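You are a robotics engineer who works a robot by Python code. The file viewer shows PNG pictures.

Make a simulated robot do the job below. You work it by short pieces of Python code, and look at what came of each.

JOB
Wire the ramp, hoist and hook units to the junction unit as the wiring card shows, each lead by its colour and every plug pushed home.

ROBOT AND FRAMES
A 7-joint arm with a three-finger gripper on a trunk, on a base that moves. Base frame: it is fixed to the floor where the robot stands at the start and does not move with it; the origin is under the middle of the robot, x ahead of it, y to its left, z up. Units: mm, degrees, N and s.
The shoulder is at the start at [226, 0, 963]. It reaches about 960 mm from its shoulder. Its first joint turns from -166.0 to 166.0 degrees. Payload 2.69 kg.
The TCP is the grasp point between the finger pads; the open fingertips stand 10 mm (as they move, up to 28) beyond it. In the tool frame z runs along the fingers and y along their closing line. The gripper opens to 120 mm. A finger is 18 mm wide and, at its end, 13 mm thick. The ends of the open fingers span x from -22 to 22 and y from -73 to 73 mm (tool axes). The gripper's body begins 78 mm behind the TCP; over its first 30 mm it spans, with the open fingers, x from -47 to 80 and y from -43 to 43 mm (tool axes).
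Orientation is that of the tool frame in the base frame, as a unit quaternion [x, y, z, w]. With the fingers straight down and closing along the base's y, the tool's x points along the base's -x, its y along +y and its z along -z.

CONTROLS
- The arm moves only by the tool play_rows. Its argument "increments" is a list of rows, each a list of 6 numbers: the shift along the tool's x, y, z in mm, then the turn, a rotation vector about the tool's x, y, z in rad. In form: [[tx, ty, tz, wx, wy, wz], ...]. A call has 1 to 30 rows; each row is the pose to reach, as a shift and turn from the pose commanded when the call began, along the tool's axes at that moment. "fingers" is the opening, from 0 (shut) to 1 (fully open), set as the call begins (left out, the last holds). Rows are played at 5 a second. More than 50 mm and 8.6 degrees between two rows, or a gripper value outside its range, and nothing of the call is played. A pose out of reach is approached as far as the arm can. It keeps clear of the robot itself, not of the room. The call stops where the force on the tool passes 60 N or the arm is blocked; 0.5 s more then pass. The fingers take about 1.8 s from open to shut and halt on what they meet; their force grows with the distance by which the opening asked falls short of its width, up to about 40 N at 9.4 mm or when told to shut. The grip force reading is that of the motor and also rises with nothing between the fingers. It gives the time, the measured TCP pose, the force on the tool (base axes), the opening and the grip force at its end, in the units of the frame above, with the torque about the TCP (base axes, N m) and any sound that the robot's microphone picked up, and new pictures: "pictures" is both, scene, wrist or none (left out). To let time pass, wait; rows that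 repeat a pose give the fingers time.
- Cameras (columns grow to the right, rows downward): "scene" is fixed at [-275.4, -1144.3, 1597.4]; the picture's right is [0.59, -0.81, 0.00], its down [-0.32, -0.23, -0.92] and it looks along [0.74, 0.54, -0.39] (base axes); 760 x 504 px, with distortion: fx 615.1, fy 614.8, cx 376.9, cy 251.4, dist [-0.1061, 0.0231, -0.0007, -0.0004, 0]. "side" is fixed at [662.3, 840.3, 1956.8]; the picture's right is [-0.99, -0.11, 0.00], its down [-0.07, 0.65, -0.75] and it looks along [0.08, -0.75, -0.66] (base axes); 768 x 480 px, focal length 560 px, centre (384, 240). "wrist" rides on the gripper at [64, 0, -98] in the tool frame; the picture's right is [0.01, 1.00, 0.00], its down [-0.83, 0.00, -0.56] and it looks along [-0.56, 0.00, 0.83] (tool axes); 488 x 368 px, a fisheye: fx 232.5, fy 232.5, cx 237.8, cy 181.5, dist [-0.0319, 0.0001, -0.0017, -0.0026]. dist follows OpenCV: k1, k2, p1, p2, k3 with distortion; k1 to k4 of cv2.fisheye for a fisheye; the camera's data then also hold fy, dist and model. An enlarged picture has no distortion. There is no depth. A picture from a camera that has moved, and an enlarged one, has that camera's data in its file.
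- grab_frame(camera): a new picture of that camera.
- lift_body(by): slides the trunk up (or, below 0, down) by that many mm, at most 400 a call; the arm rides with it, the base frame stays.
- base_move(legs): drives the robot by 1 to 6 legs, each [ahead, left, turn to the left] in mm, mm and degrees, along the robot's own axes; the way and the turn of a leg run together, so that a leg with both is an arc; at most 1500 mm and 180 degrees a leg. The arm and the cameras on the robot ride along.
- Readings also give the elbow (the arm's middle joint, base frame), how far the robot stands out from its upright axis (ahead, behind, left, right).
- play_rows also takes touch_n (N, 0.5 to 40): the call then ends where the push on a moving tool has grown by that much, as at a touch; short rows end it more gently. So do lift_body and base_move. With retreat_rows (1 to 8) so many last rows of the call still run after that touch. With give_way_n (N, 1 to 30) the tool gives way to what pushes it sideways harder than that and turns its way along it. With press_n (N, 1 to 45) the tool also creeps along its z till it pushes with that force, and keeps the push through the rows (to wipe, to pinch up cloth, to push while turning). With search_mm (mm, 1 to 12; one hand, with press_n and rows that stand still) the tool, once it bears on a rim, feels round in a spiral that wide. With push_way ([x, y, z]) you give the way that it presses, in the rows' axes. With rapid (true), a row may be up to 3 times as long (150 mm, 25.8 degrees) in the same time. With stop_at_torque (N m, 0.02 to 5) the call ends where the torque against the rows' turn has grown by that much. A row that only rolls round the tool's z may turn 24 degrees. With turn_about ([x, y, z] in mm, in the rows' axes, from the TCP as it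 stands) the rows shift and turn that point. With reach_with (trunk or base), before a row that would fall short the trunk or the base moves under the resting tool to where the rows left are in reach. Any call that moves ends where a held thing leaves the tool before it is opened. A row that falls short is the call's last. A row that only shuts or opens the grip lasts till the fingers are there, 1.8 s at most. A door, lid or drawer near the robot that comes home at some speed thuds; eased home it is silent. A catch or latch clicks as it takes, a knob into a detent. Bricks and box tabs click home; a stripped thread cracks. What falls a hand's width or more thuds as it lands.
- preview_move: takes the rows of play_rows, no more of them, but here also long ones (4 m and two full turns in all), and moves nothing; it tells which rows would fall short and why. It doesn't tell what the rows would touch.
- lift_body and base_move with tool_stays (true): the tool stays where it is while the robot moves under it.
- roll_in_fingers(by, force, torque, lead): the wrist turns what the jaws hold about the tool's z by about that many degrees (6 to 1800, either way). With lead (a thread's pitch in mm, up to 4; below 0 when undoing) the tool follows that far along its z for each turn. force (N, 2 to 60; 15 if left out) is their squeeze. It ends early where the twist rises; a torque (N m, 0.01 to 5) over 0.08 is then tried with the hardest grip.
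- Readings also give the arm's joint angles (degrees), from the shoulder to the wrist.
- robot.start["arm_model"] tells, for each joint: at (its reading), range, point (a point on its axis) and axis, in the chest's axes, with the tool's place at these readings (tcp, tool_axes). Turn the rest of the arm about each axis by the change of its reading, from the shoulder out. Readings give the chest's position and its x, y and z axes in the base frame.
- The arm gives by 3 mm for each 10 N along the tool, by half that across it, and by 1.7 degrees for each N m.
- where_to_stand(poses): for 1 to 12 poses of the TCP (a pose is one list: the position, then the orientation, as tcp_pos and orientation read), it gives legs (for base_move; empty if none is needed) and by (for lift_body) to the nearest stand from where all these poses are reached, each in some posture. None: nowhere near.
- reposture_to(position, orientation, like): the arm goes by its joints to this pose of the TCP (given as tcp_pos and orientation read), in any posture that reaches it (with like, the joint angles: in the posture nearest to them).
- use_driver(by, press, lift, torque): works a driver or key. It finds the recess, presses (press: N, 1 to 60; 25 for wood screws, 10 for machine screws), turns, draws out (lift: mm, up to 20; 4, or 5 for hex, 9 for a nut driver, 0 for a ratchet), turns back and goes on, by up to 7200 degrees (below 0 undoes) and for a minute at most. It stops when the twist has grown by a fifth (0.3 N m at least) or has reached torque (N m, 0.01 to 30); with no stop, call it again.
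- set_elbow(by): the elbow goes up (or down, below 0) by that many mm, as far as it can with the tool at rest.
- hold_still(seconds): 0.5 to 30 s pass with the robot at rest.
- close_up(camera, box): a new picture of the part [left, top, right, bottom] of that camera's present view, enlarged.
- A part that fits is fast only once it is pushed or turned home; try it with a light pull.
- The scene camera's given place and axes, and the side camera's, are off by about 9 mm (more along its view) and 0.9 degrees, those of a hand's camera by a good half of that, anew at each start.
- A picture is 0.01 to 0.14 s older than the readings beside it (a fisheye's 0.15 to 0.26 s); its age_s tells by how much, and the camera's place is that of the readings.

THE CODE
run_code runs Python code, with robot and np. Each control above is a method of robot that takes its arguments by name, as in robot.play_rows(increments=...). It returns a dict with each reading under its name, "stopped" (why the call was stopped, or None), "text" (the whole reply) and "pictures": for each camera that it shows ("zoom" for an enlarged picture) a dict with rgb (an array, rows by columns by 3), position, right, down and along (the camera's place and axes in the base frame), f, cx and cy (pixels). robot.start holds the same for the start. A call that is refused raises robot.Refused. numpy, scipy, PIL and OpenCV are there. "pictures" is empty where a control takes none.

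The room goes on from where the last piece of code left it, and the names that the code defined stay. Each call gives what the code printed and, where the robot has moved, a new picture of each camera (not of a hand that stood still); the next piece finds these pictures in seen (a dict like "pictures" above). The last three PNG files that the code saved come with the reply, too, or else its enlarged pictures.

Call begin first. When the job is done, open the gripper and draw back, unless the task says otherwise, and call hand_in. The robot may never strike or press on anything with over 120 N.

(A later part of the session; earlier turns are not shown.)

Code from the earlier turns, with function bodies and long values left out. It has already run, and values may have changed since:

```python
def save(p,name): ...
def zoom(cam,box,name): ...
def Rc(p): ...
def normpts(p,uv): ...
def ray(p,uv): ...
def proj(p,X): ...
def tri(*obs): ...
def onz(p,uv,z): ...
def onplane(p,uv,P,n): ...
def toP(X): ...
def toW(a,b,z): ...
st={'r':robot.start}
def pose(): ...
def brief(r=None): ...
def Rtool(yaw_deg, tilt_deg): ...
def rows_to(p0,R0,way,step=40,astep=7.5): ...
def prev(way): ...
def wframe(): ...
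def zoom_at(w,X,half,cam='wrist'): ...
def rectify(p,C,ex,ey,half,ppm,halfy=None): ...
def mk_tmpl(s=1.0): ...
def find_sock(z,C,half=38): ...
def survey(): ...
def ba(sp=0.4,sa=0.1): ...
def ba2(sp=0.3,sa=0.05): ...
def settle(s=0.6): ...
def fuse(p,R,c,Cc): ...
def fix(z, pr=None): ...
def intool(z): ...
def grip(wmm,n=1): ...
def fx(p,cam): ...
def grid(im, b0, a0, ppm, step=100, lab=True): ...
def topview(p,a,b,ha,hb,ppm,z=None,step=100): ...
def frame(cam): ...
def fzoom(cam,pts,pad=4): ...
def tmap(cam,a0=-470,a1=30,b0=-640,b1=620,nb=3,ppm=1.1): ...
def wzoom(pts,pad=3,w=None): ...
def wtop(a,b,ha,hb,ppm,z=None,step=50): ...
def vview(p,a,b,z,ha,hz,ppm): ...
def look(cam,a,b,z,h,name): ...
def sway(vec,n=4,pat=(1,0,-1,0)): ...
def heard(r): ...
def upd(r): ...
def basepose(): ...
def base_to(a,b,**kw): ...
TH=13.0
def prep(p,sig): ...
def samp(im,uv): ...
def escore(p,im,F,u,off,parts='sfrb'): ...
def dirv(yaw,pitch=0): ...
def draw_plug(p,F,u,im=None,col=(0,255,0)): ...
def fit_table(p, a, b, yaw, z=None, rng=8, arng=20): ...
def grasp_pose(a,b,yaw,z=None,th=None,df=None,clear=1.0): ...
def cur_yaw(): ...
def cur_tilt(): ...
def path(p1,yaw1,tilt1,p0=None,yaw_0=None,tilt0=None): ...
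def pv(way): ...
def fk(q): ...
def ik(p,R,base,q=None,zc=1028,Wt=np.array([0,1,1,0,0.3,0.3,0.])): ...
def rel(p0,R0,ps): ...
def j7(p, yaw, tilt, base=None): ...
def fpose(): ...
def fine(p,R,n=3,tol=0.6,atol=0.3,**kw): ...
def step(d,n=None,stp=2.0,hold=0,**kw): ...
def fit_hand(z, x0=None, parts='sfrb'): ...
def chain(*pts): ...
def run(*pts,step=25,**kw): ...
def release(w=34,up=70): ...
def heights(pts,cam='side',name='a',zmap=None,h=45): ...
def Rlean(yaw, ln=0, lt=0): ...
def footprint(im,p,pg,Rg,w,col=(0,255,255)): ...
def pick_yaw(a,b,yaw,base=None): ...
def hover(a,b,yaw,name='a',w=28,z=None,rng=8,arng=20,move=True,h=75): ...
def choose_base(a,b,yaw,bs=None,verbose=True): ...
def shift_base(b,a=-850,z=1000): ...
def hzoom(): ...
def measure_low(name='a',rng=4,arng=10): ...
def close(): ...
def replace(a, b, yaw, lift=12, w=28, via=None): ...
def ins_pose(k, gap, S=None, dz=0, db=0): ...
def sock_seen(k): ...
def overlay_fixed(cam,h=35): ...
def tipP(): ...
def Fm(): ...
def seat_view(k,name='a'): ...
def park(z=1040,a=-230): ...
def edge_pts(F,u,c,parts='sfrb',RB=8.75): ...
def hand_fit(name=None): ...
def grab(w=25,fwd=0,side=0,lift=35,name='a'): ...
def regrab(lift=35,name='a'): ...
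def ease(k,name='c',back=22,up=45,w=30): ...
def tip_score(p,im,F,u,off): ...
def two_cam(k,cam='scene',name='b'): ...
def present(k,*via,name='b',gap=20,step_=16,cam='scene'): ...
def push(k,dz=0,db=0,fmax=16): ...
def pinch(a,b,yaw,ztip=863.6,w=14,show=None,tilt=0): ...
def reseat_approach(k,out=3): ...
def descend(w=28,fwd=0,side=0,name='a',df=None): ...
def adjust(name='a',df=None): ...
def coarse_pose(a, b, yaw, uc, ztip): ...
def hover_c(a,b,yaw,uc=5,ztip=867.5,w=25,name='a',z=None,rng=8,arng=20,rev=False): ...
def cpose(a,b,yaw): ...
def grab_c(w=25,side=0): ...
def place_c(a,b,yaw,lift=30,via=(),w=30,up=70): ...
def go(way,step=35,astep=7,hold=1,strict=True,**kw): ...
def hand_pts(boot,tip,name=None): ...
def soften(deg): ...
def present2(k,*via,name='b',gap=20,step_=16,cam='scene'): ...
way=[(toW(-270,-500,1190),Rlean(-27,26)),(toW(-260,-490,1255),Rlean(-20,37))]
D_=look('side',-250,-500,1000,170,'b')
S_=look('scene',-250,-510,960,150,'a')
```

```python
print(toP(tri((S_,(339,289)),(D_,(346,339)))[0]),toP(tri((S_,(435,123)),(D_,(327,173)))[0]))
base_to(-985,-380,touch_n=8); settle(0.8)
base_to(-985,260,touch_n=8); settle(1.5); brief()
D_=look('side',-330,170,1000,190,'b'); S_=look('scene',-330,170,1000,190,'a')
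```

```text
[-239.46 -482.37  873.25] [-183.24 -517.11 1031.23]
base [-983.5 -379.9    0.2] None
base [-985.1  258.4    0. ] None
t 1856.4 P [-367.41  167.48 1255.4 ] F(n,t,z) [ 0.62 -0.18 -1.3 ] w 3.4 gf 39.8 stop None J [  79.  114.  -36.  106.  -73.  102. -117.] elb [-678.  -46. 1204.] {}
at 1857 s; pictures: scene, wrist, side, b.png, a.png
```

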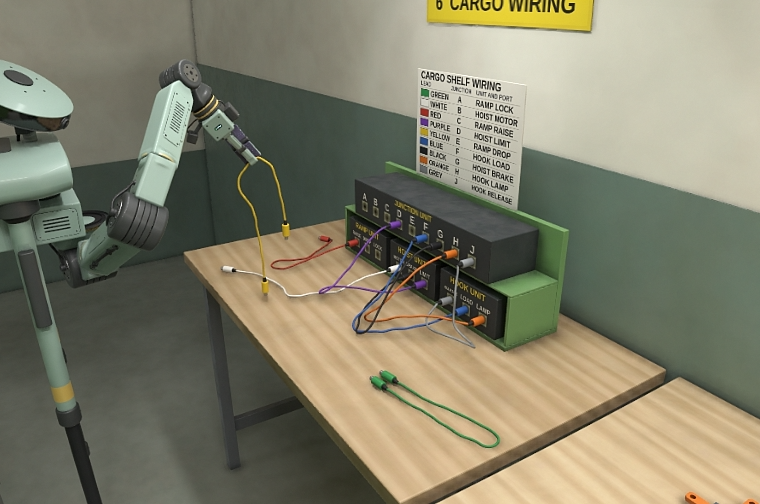

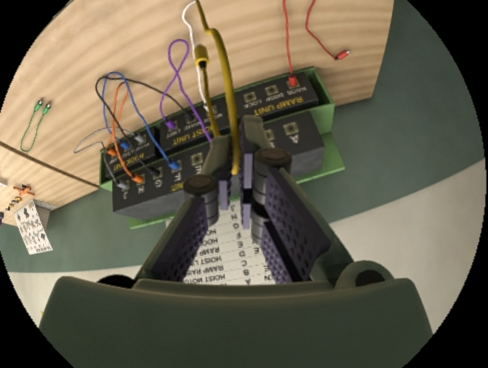

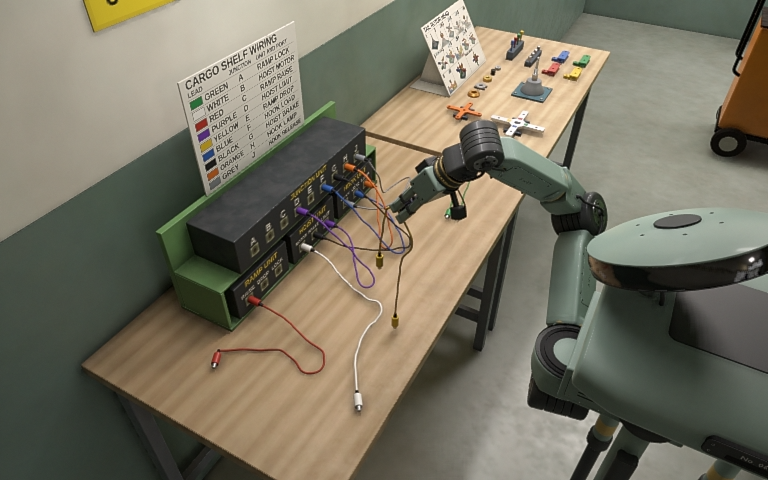

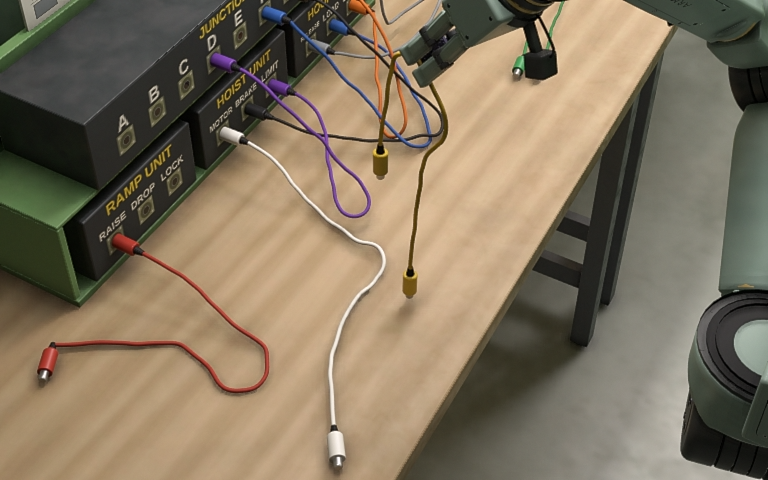

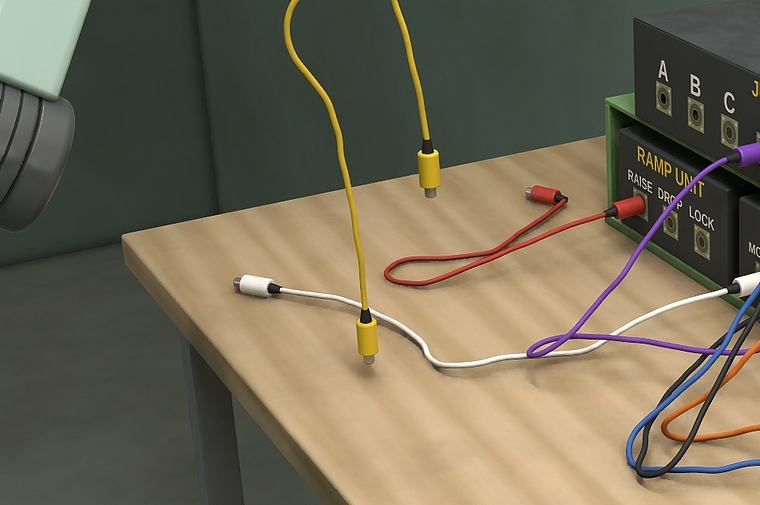

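```python
way=[(toW(-360,175,1285),Rlean(-15,42)),(toW(-240,195,1285),Rlean(-12,40)),(toW(-130,205,1275),Rlean(-10,37))]
if pv(way): go(way,step=10,touch_n=5)
settle(2.0); brief()
D_=look('side',-110,190,980,170,'b'); S_=look('scene',-110,190,980,170,'a')
```

```text
t 1872.9 P [-131.25  204.05 1274.  ] F(n,t,z) [ 0.47 -0.35 -0.6 ] w 3.4 gf 39.8 stop None J [  43.  120.  -58.   63.  -93.   97. -144.] elb [-518.   76. 1227.] {}
at 1873 s; pictures: scene, wrist, side, b.png, a.png
```

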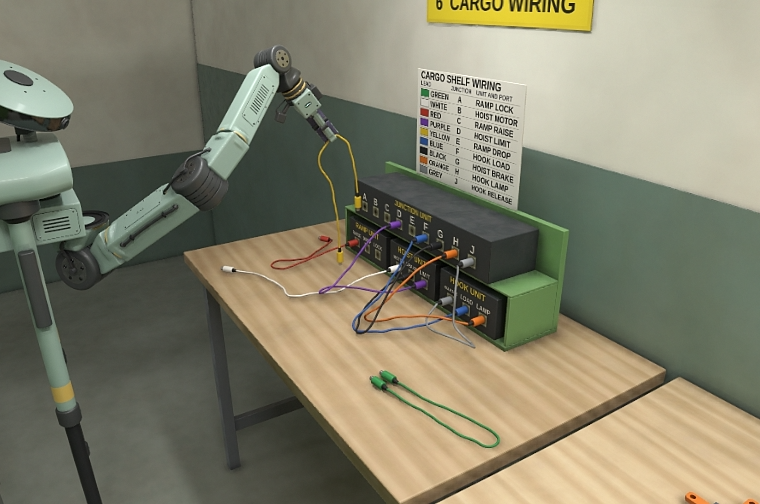

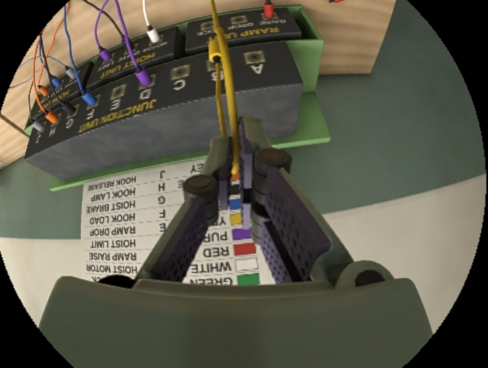

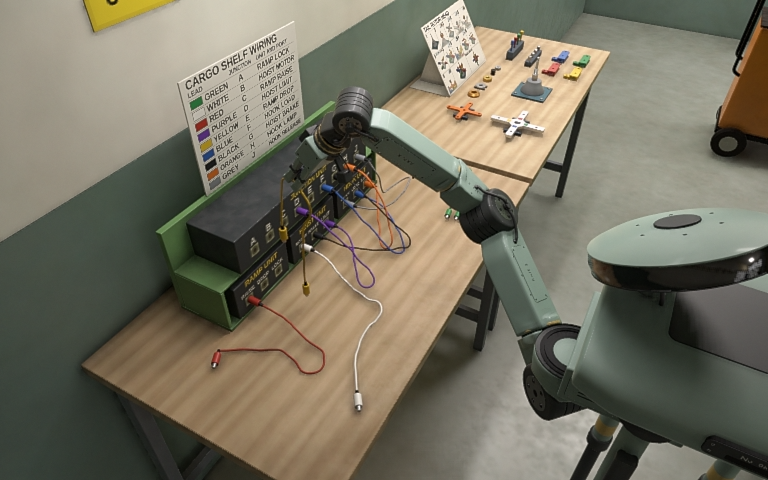

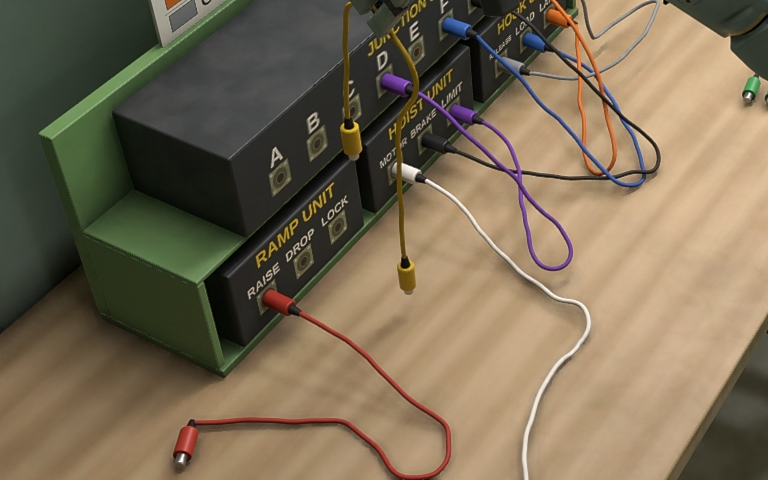

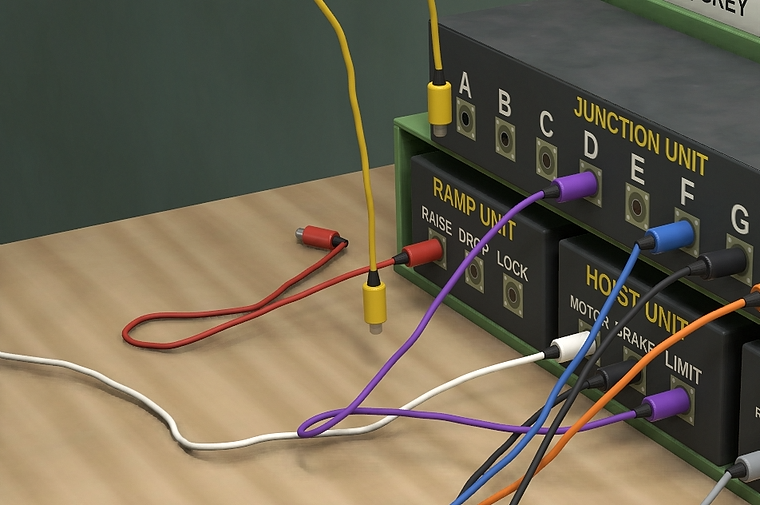

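```python
way=[(toW(-130,205,1243),Rlean(-10,35)),(toW(-165,202,1205),Rlean(-10,30)),(toW(-215,198,1140),Rlean(-10,22)),(toW(-270,194,1060),Rlean(-10,12)),(toW(-325,190,975),Rlean(-10,4))]
if pv(way): go(way,step=10,touch_n=5)
settle(0.8); brief()
D_=look('side',-200,190,900,170,'b'); S_=look('scene',-200,190,900,170,'a')
```

```text
t 1890.2 P [-324.23  189.44  976.5 ] F(n,t,z) [ 0.   0.  -0.3] w 3.4 gf 39.8 stop None J [  69.  105.  -72.  112.  -72.   97. -123.] elb [-602.  -52. 1132.] {}
at 1890 s; pictures: scene, wrist, side, b.png, a.png
```

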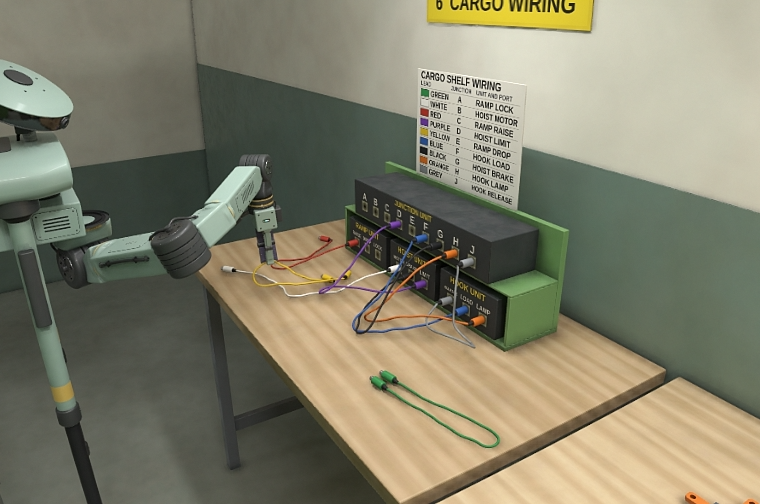

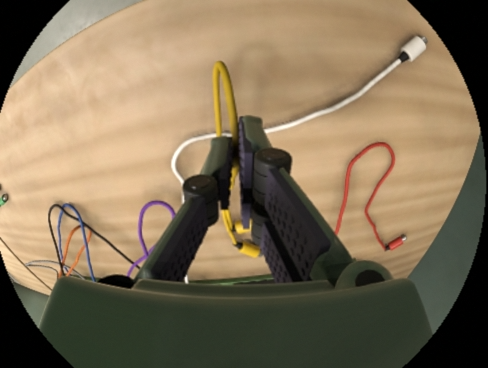

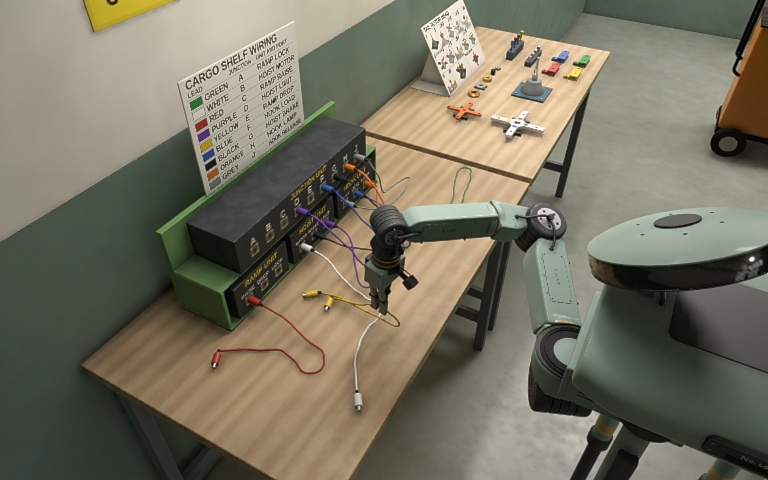

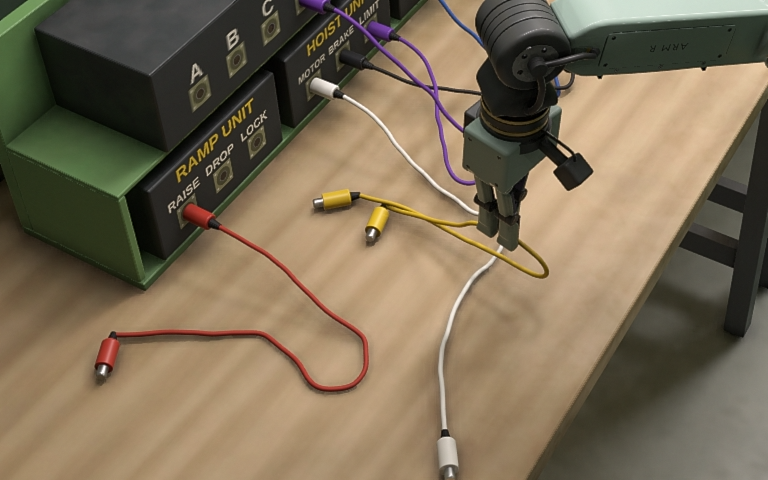

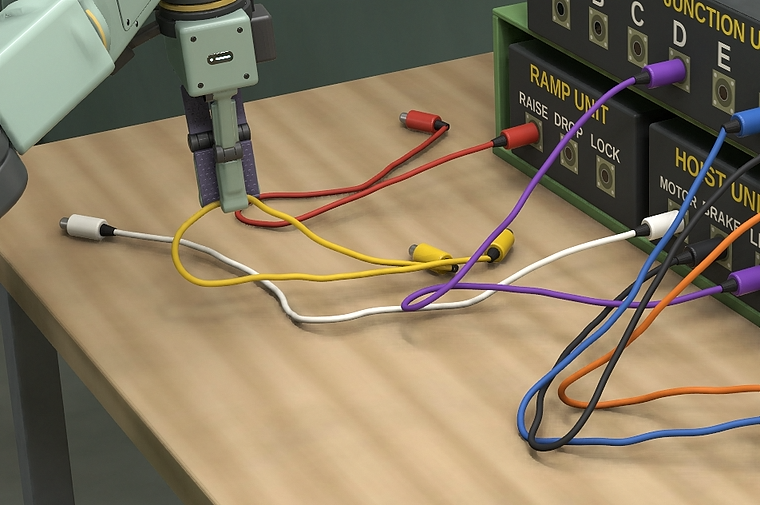

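```python
way=[(toW(-350,215,935),Rlean(-20,0)),(toW(-362,238,905),Rlean(-28,0)),(toW(-364,242,896),Rlean(-30,0))]
if pv(way): go(way,step=8,touch_n=4)
settle(0.6); release(24,130); grip(100); run((-240,190,1040,-90,0)); settle(0.7)
save(wtop(-250,190,190,130,2.6,step=20),'a.png'); look('side',-230,190,890,180,'b')
```

```text
at 1904 s; pictures: scene, wrist, side, a.png, b.png
```

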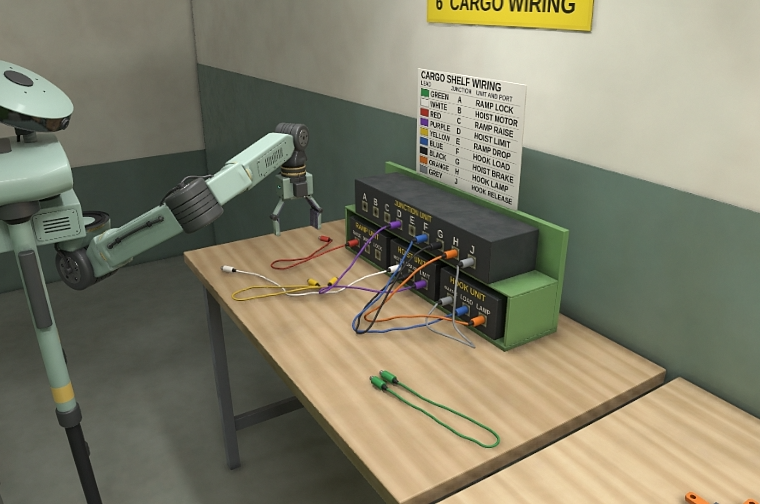

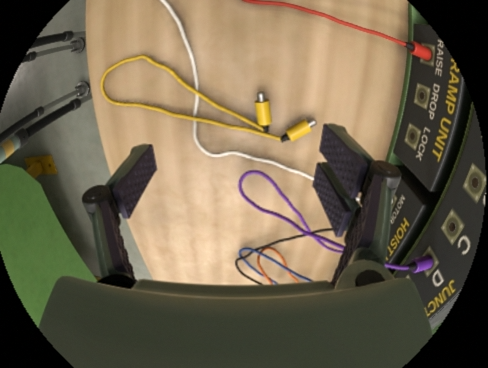

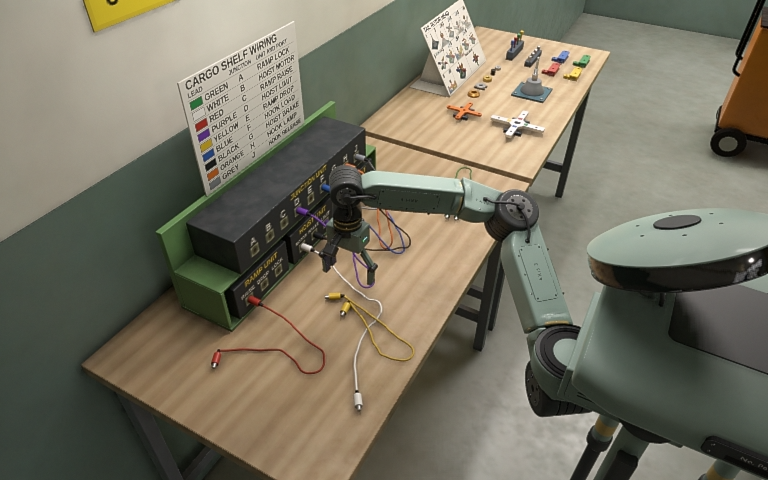

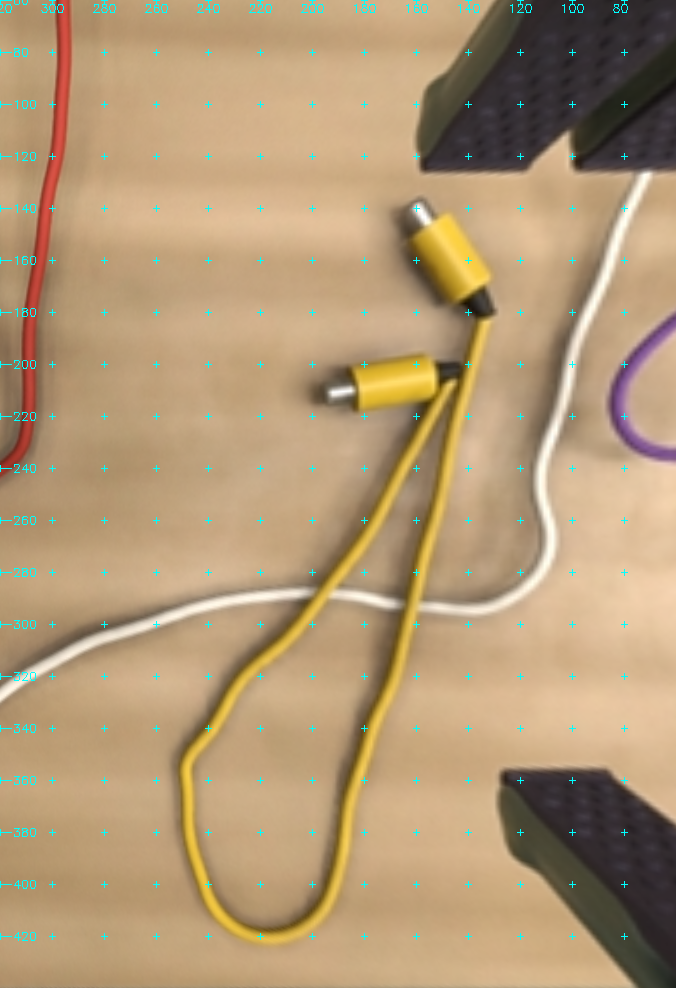

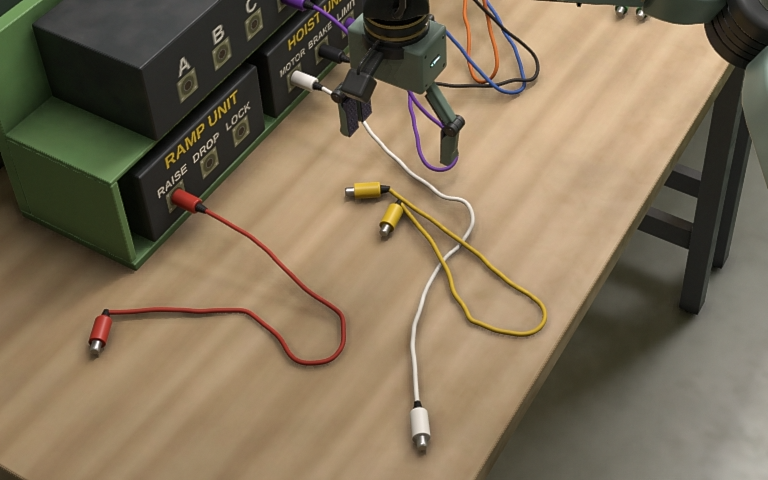

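```python
grip(46); run((-330,300,1060,-45,5),(-330,330,1060,0,TH)); base_to(-880,30); brief()
run((-200,140,1040,20,TH))
hover(-160,147,34,w=25)
```

```text
base [-881.    30.     0.1] None
t 1911.3 P [-224.47  102.15 1059.5 ] F(n,t,z) [ 0.42 -0.48  0.7 ] w 45.8 gf 0.0 stop None J [  51.  111.  -62.  112.  -72.  101. -113.] elb [-422. -208. 1173.] {}
plug [-162.02  147.74   33.8 ] 5.49
t 1914.2 P [-171.97  140.23  970.5 ] F(n,t,z) [0.09 0.04 0.4 ] w 45.8 gf 0.0 stop None J [  45.   99.  -71.  109.  -82.   94. -148.] elb [-380. -198. 1101.] {}
at 1914 s; pictures: scene, wrist, side, a.png
```

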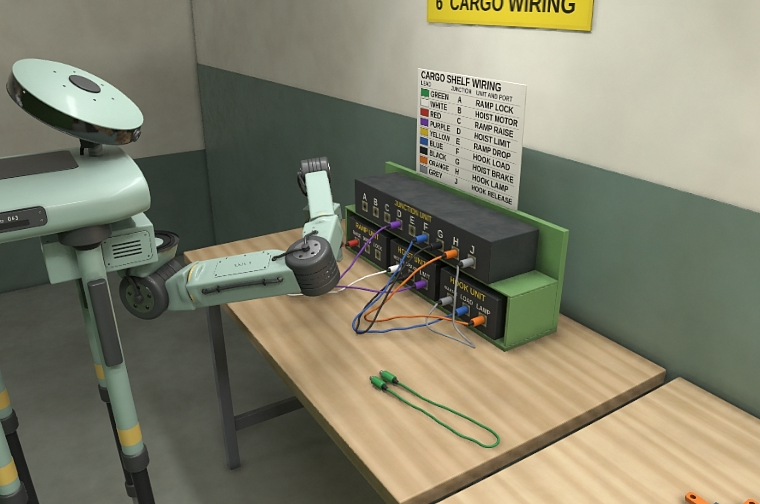

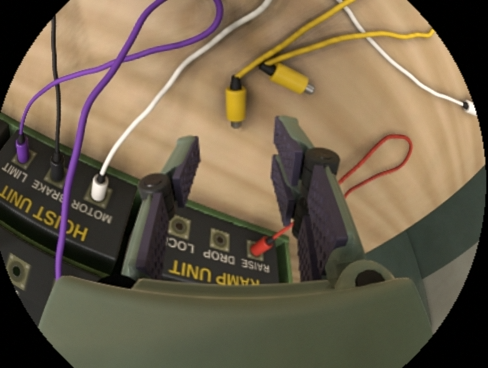

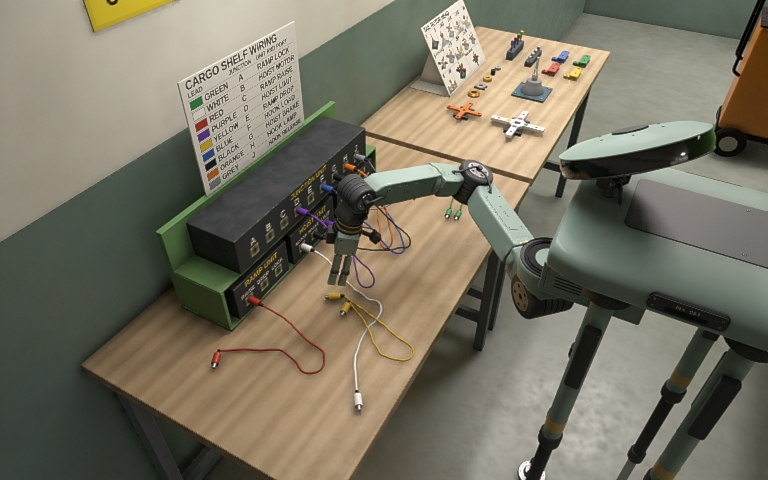

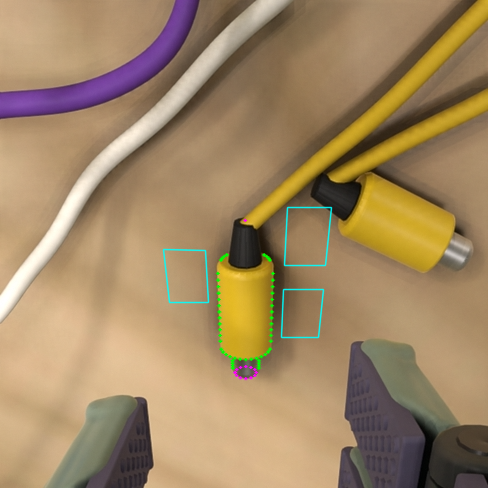

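```python
grab(24,lift=50)
```

```text
table felt -0.8 [0.37 0.06 0.35]
plug [-163.7  146.8   34. ] 5.18 F [-22.42  -1.35  27.4 ] u [-0.97  0.    0.23] df 28.0 tcp z 892.1
plug [-163.44  146.     34.06] 5.36 F [-23.62  -0.6   28.11] u [-0.97  0.    0.22] df 29.3 tcp z 892.5
closed 18.5 39.8
in hand [-0.42  0.93  0.29] 5.04 [-23.2    1.53  28.02]
at 1932 s; pictures: scene, wrist, side, a.png
```

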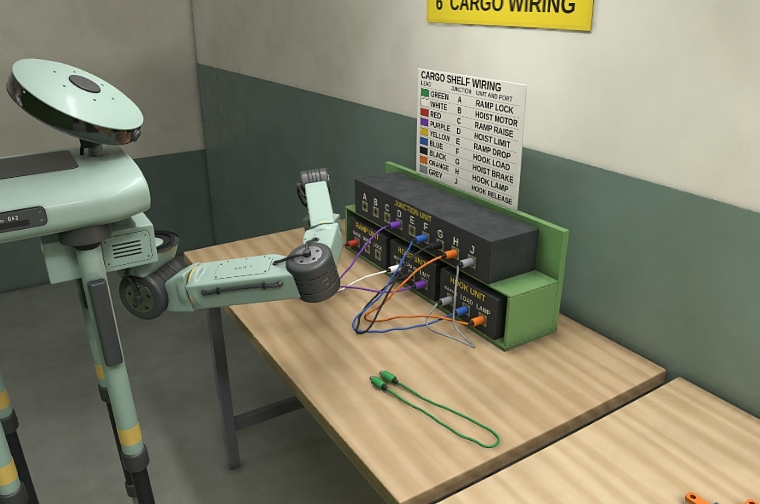

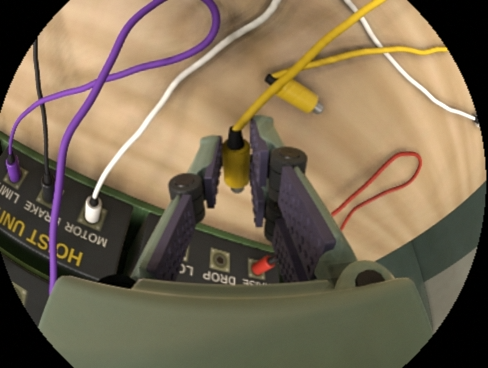

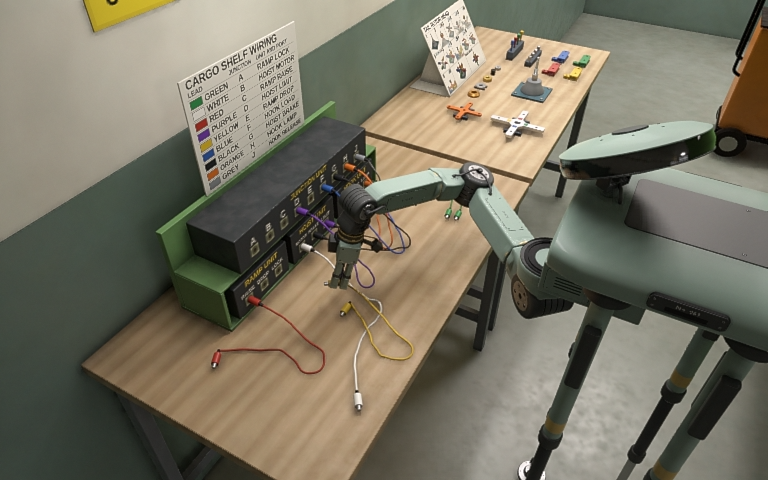

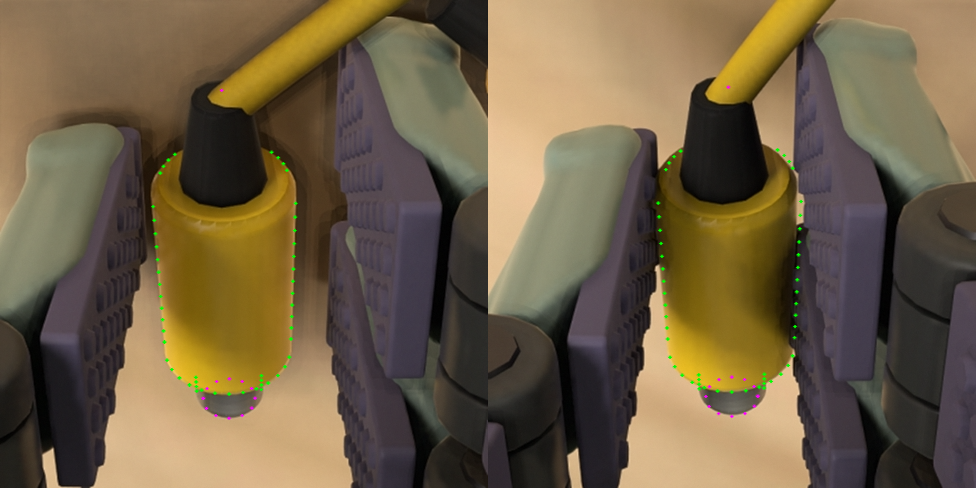

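```python
run((-175,140,1020,15,TH),(-160,110,1105,0,TH),(-130,0,1105,0,TH),step=14,touch_n=5); settle(0.7); brief()
look('side',-180,130,950,200,'b'); look('scene',-150,60,960,170,'a')
```

```text
t 1945.4 P [-131.17    0.7  1105.4 ] F(n,t,z) [ 0.19 -0.46  0.5 ] w 18.5 gf 40.0 stop None J [  52.  111.  -64.   90.  -77.  105. -136.] elb [-428. -214. 1176.] {}
at 1945 s; pictures: scene, wrist, side, b.png, a.png
```

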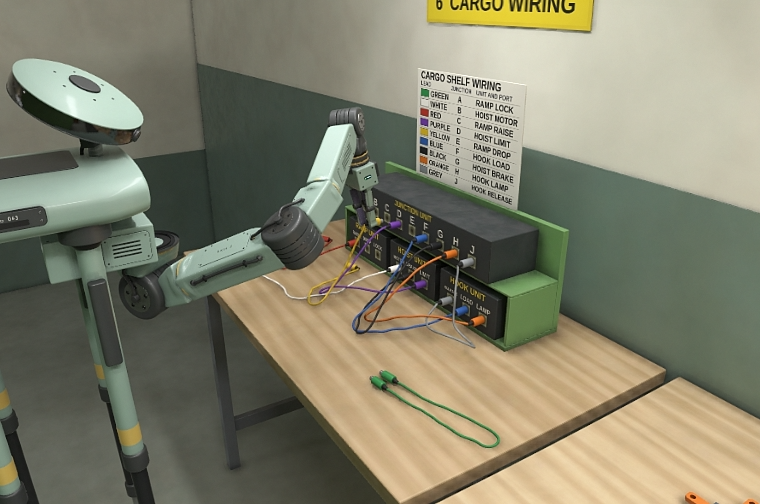

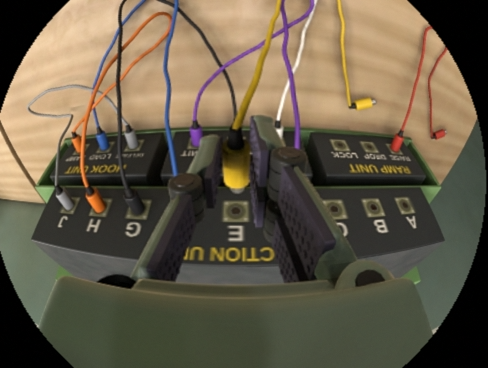

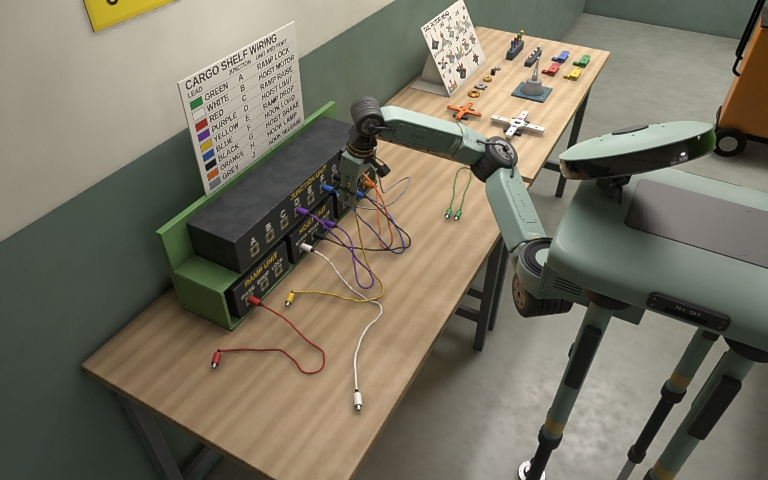

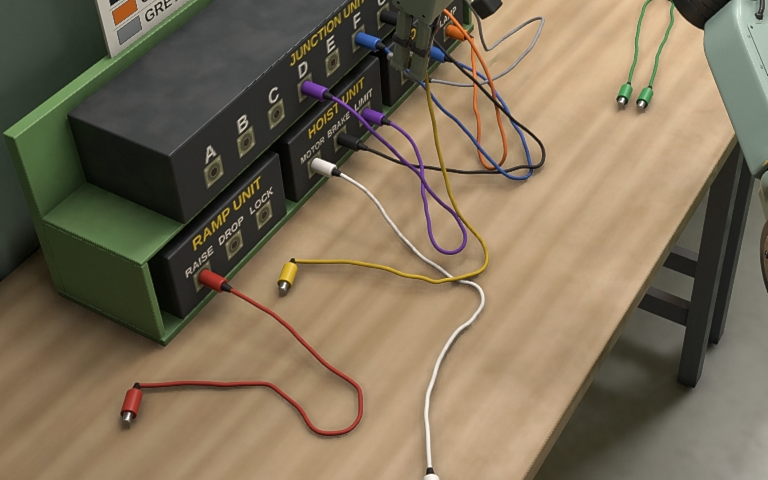

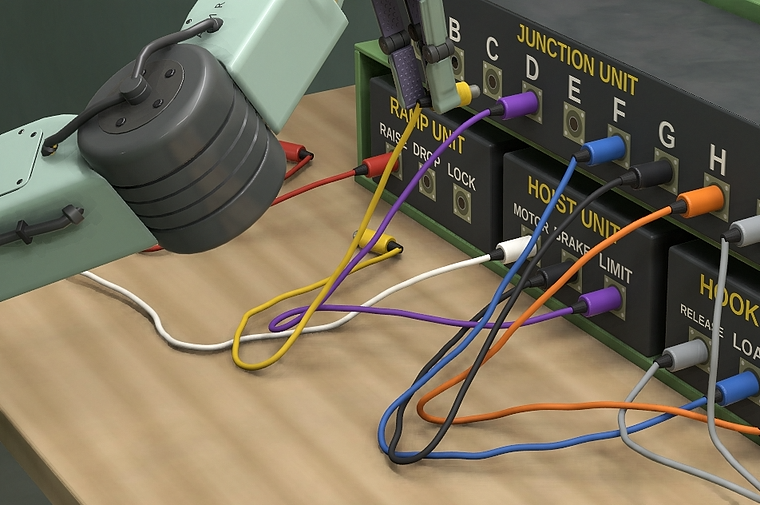

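```python
present('E')
```

```text
in hand [-0.46  0.61  0.31] 6.25 [-23.17   1.21  28.01]
t 1950.1 P [ -59.34   -1.17 1057.3 ] F(n,t,z) [-0.54 -0.01 -0.8 ] w 18.5 gf 40.1 stop None J [  45.  108.  -72.   79.  -83.  101. -142.] elb [-394. -188. 1147.] {}
socket ok True 0.86 t 2.6 score 5.94 2.6 true-read (a,b,z) [ 1.88  0.21 -2.61]
at 1950 s; pictures: scene, wrist, side, b.png
```

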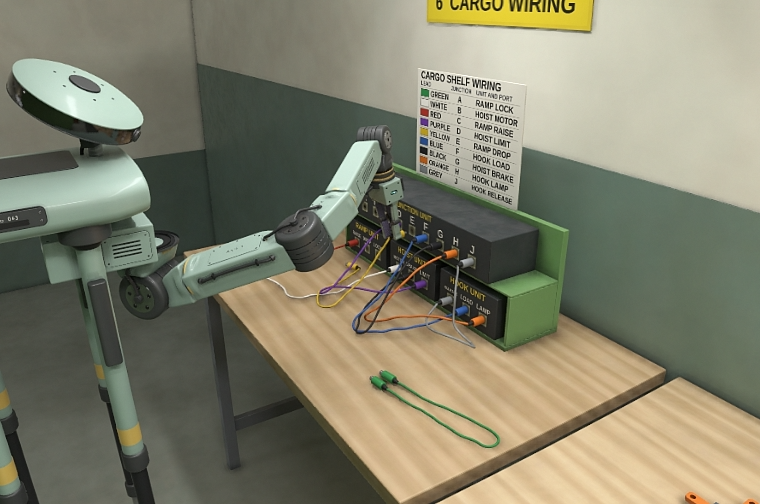

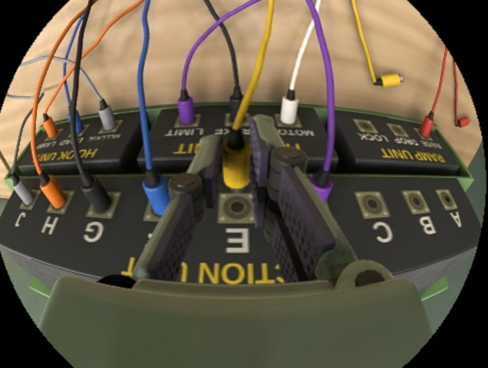

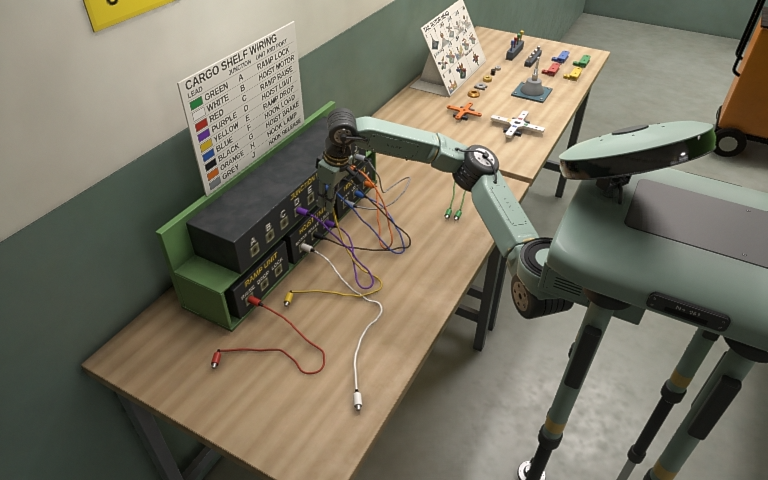

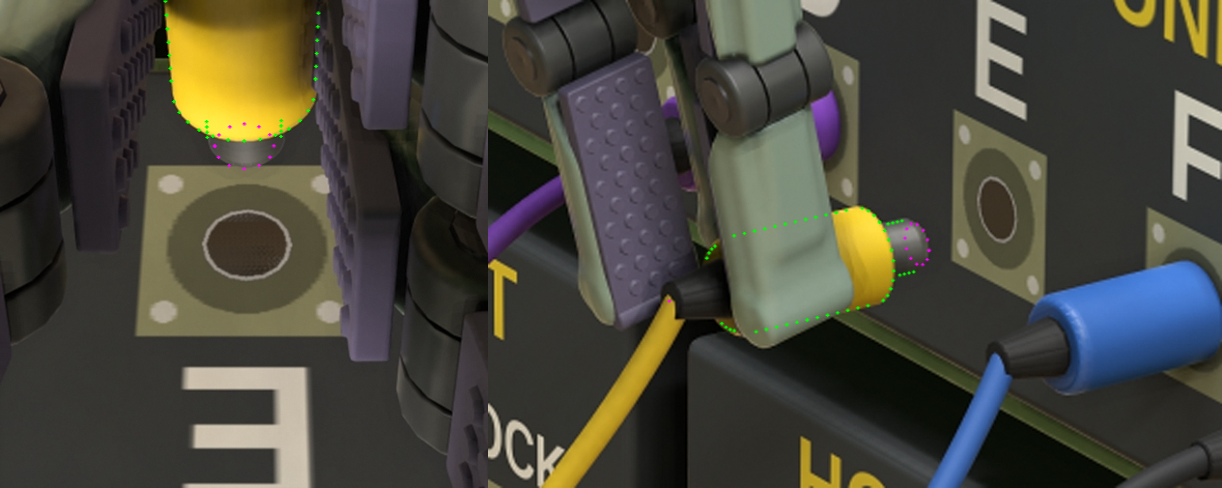

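```python
if push('E',dz=-0.3): ease('E')
```

```text
tip [-5.69  0.28 -0.23]
tip [ 3.13 -0.26 -0.8 ] [-3.86  0.03 -0.42] False
tip [ 5.53  0.15 -0.86] [-9.08  0.51 -0.95] False
tip [ 6.48  0.55 -0.3 ] [-11.33   0.09  -1.3 ] False
tip [7.49 0.37 0.07] [-12.94   0.29  -1.5 ] False
   >> heard: snap
tip [10.16  0.55 -1.29] [-10.21   1.12  -1.36] False
tip [10.73  0.03 -0.53] [-11.28   1.16  -1.1 ] False
tip [10.87  0.16 -0.3 ] [-16.13   1.64  -2.54] False
snap True
pull [ 9.69 -0.3   1.8 ] [4.52 1.9  0.45]
t 1975.0 P [ -92.53   -1.32 1134.6 ] F(n,t,z) [ 0.64 -0.49 -0.2 ] w 29.8 gf 0.0 stop None J [  46.  114.  -66.   76.  -78.  107. -143.] elb [-404. -179. 1191.] {}
at 1975 s; pictures: scene, wrist, side, c.png
```

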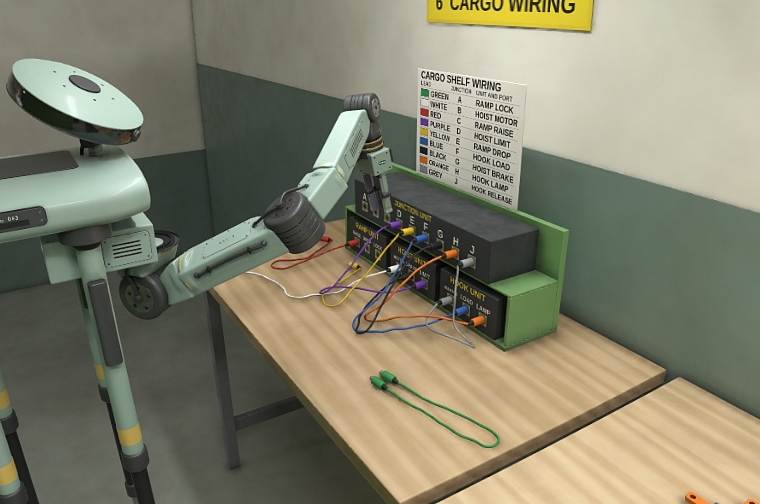

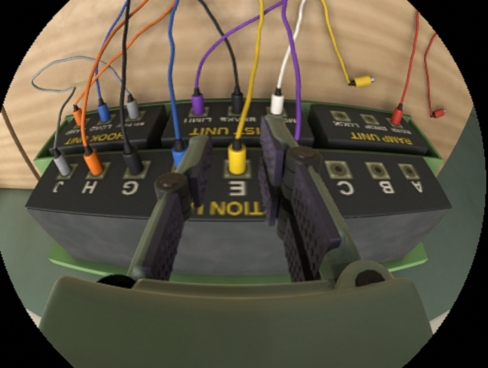

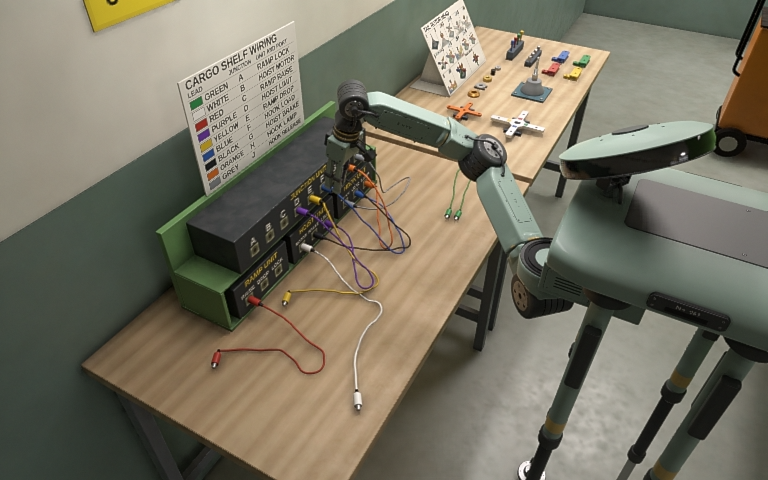

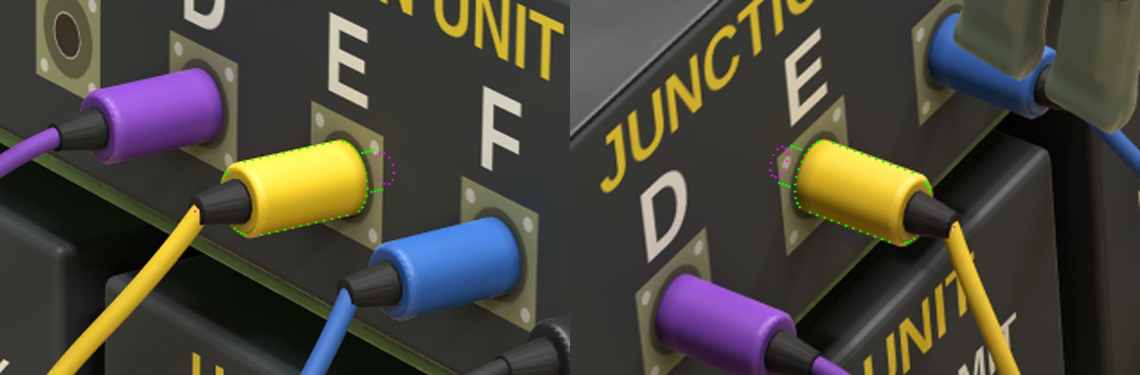

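```python
run((-190,100,1130,0,TH),(-190,210,1060,0,8)); grip(100); settle(0.7); brief()
save(wtop(-140,210,130,130,3.4,step=20),'a.png')
```

```text
t 1980.1 P [-188.73  209.72 1060.5 ] F(n,t,z) [-0.61 -0.36 -0.8 ] w 100.5 gf 0.2 stop None J [  31.  114.  -72.   95.  -71.  102. -110.] elb [-356. -107. 1187.] {}
at 1980 s; pictures: scene, wrist, side, a.png
```

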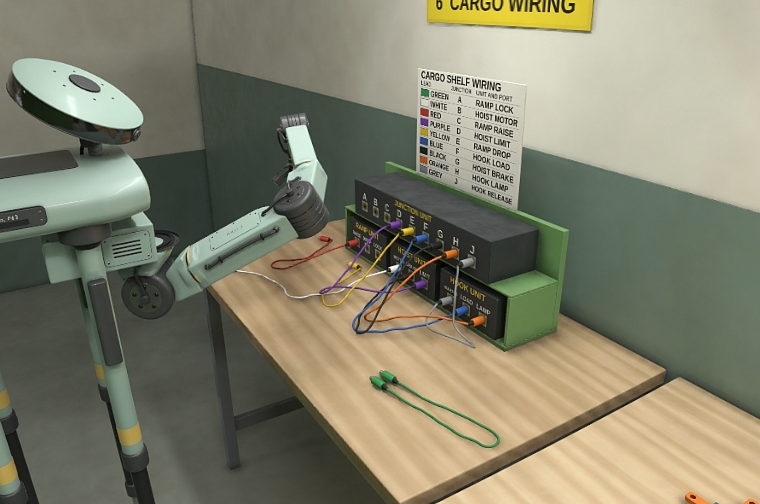

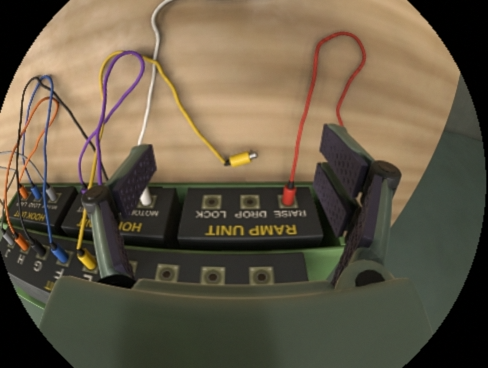

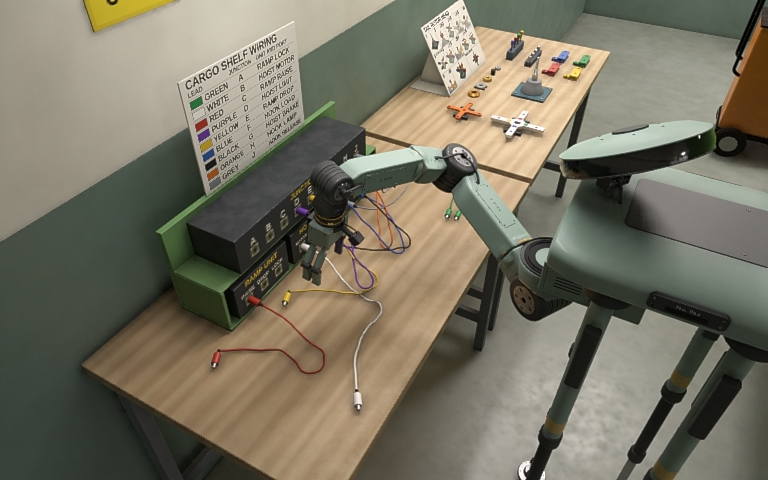

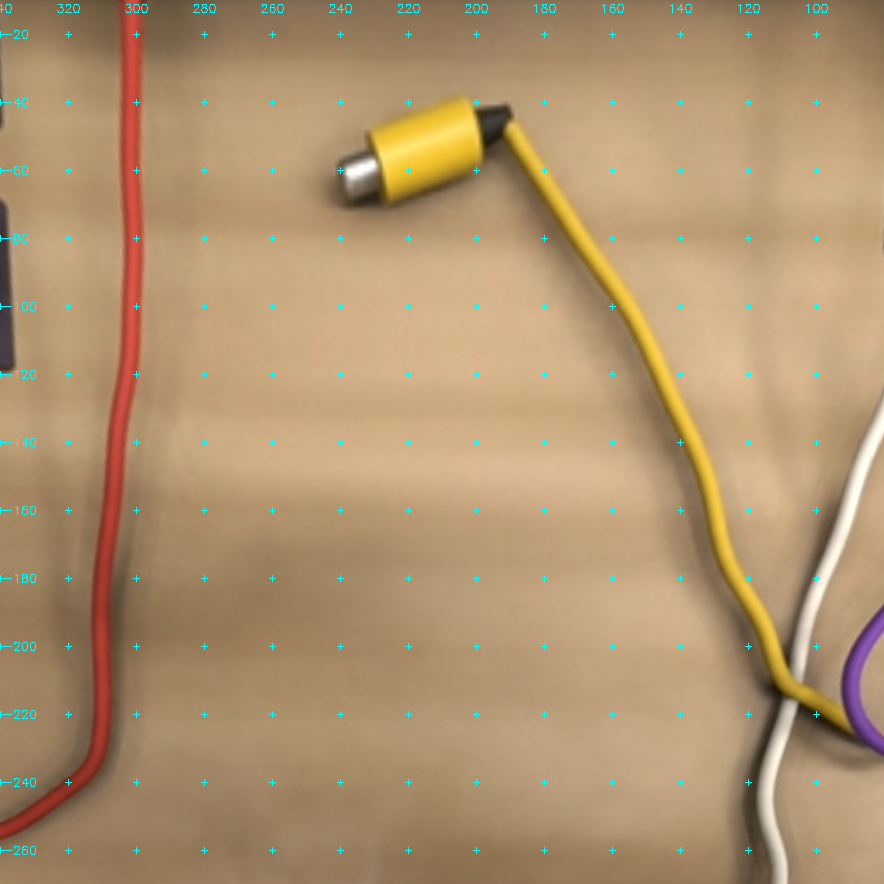

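```python
grip(30); run((-110,160,1010,30,0))
pinch(-98,157,30,ztip=862.4,w=17,show='a')
if st['r']['grip_width']>3.0:
    run((-110,154,893,28,0),(-150,150,893,20,0),(-180,152,893,15,0),step=6,touch_n=4); settle(0.7); brief()
    look('side',-130,170,890,120,'b')
```

```text
t 1992.2 P [-95.97 156.45 887.7 ] F(n,t,z) [-0.22 -0.52  0.3 ] w 3.1 gf 40.2 stop None J [  30.   97.  -84.   85.  -84.   97. -154.] elb [-323. -120. 1078.] {}
t 1996.8 P [-180.7   153.93  895.2 ] F(n,t,z) [ 0.5  0.1 -0.8] w 3.1 gf 40.1 stop None J [  38.   98.  -82.  104.  -80.   96. -128.] elb [-352. -162. 1087.] {}
at 1997 s; pictures: scene, wrist, side, a.png, b.png
```

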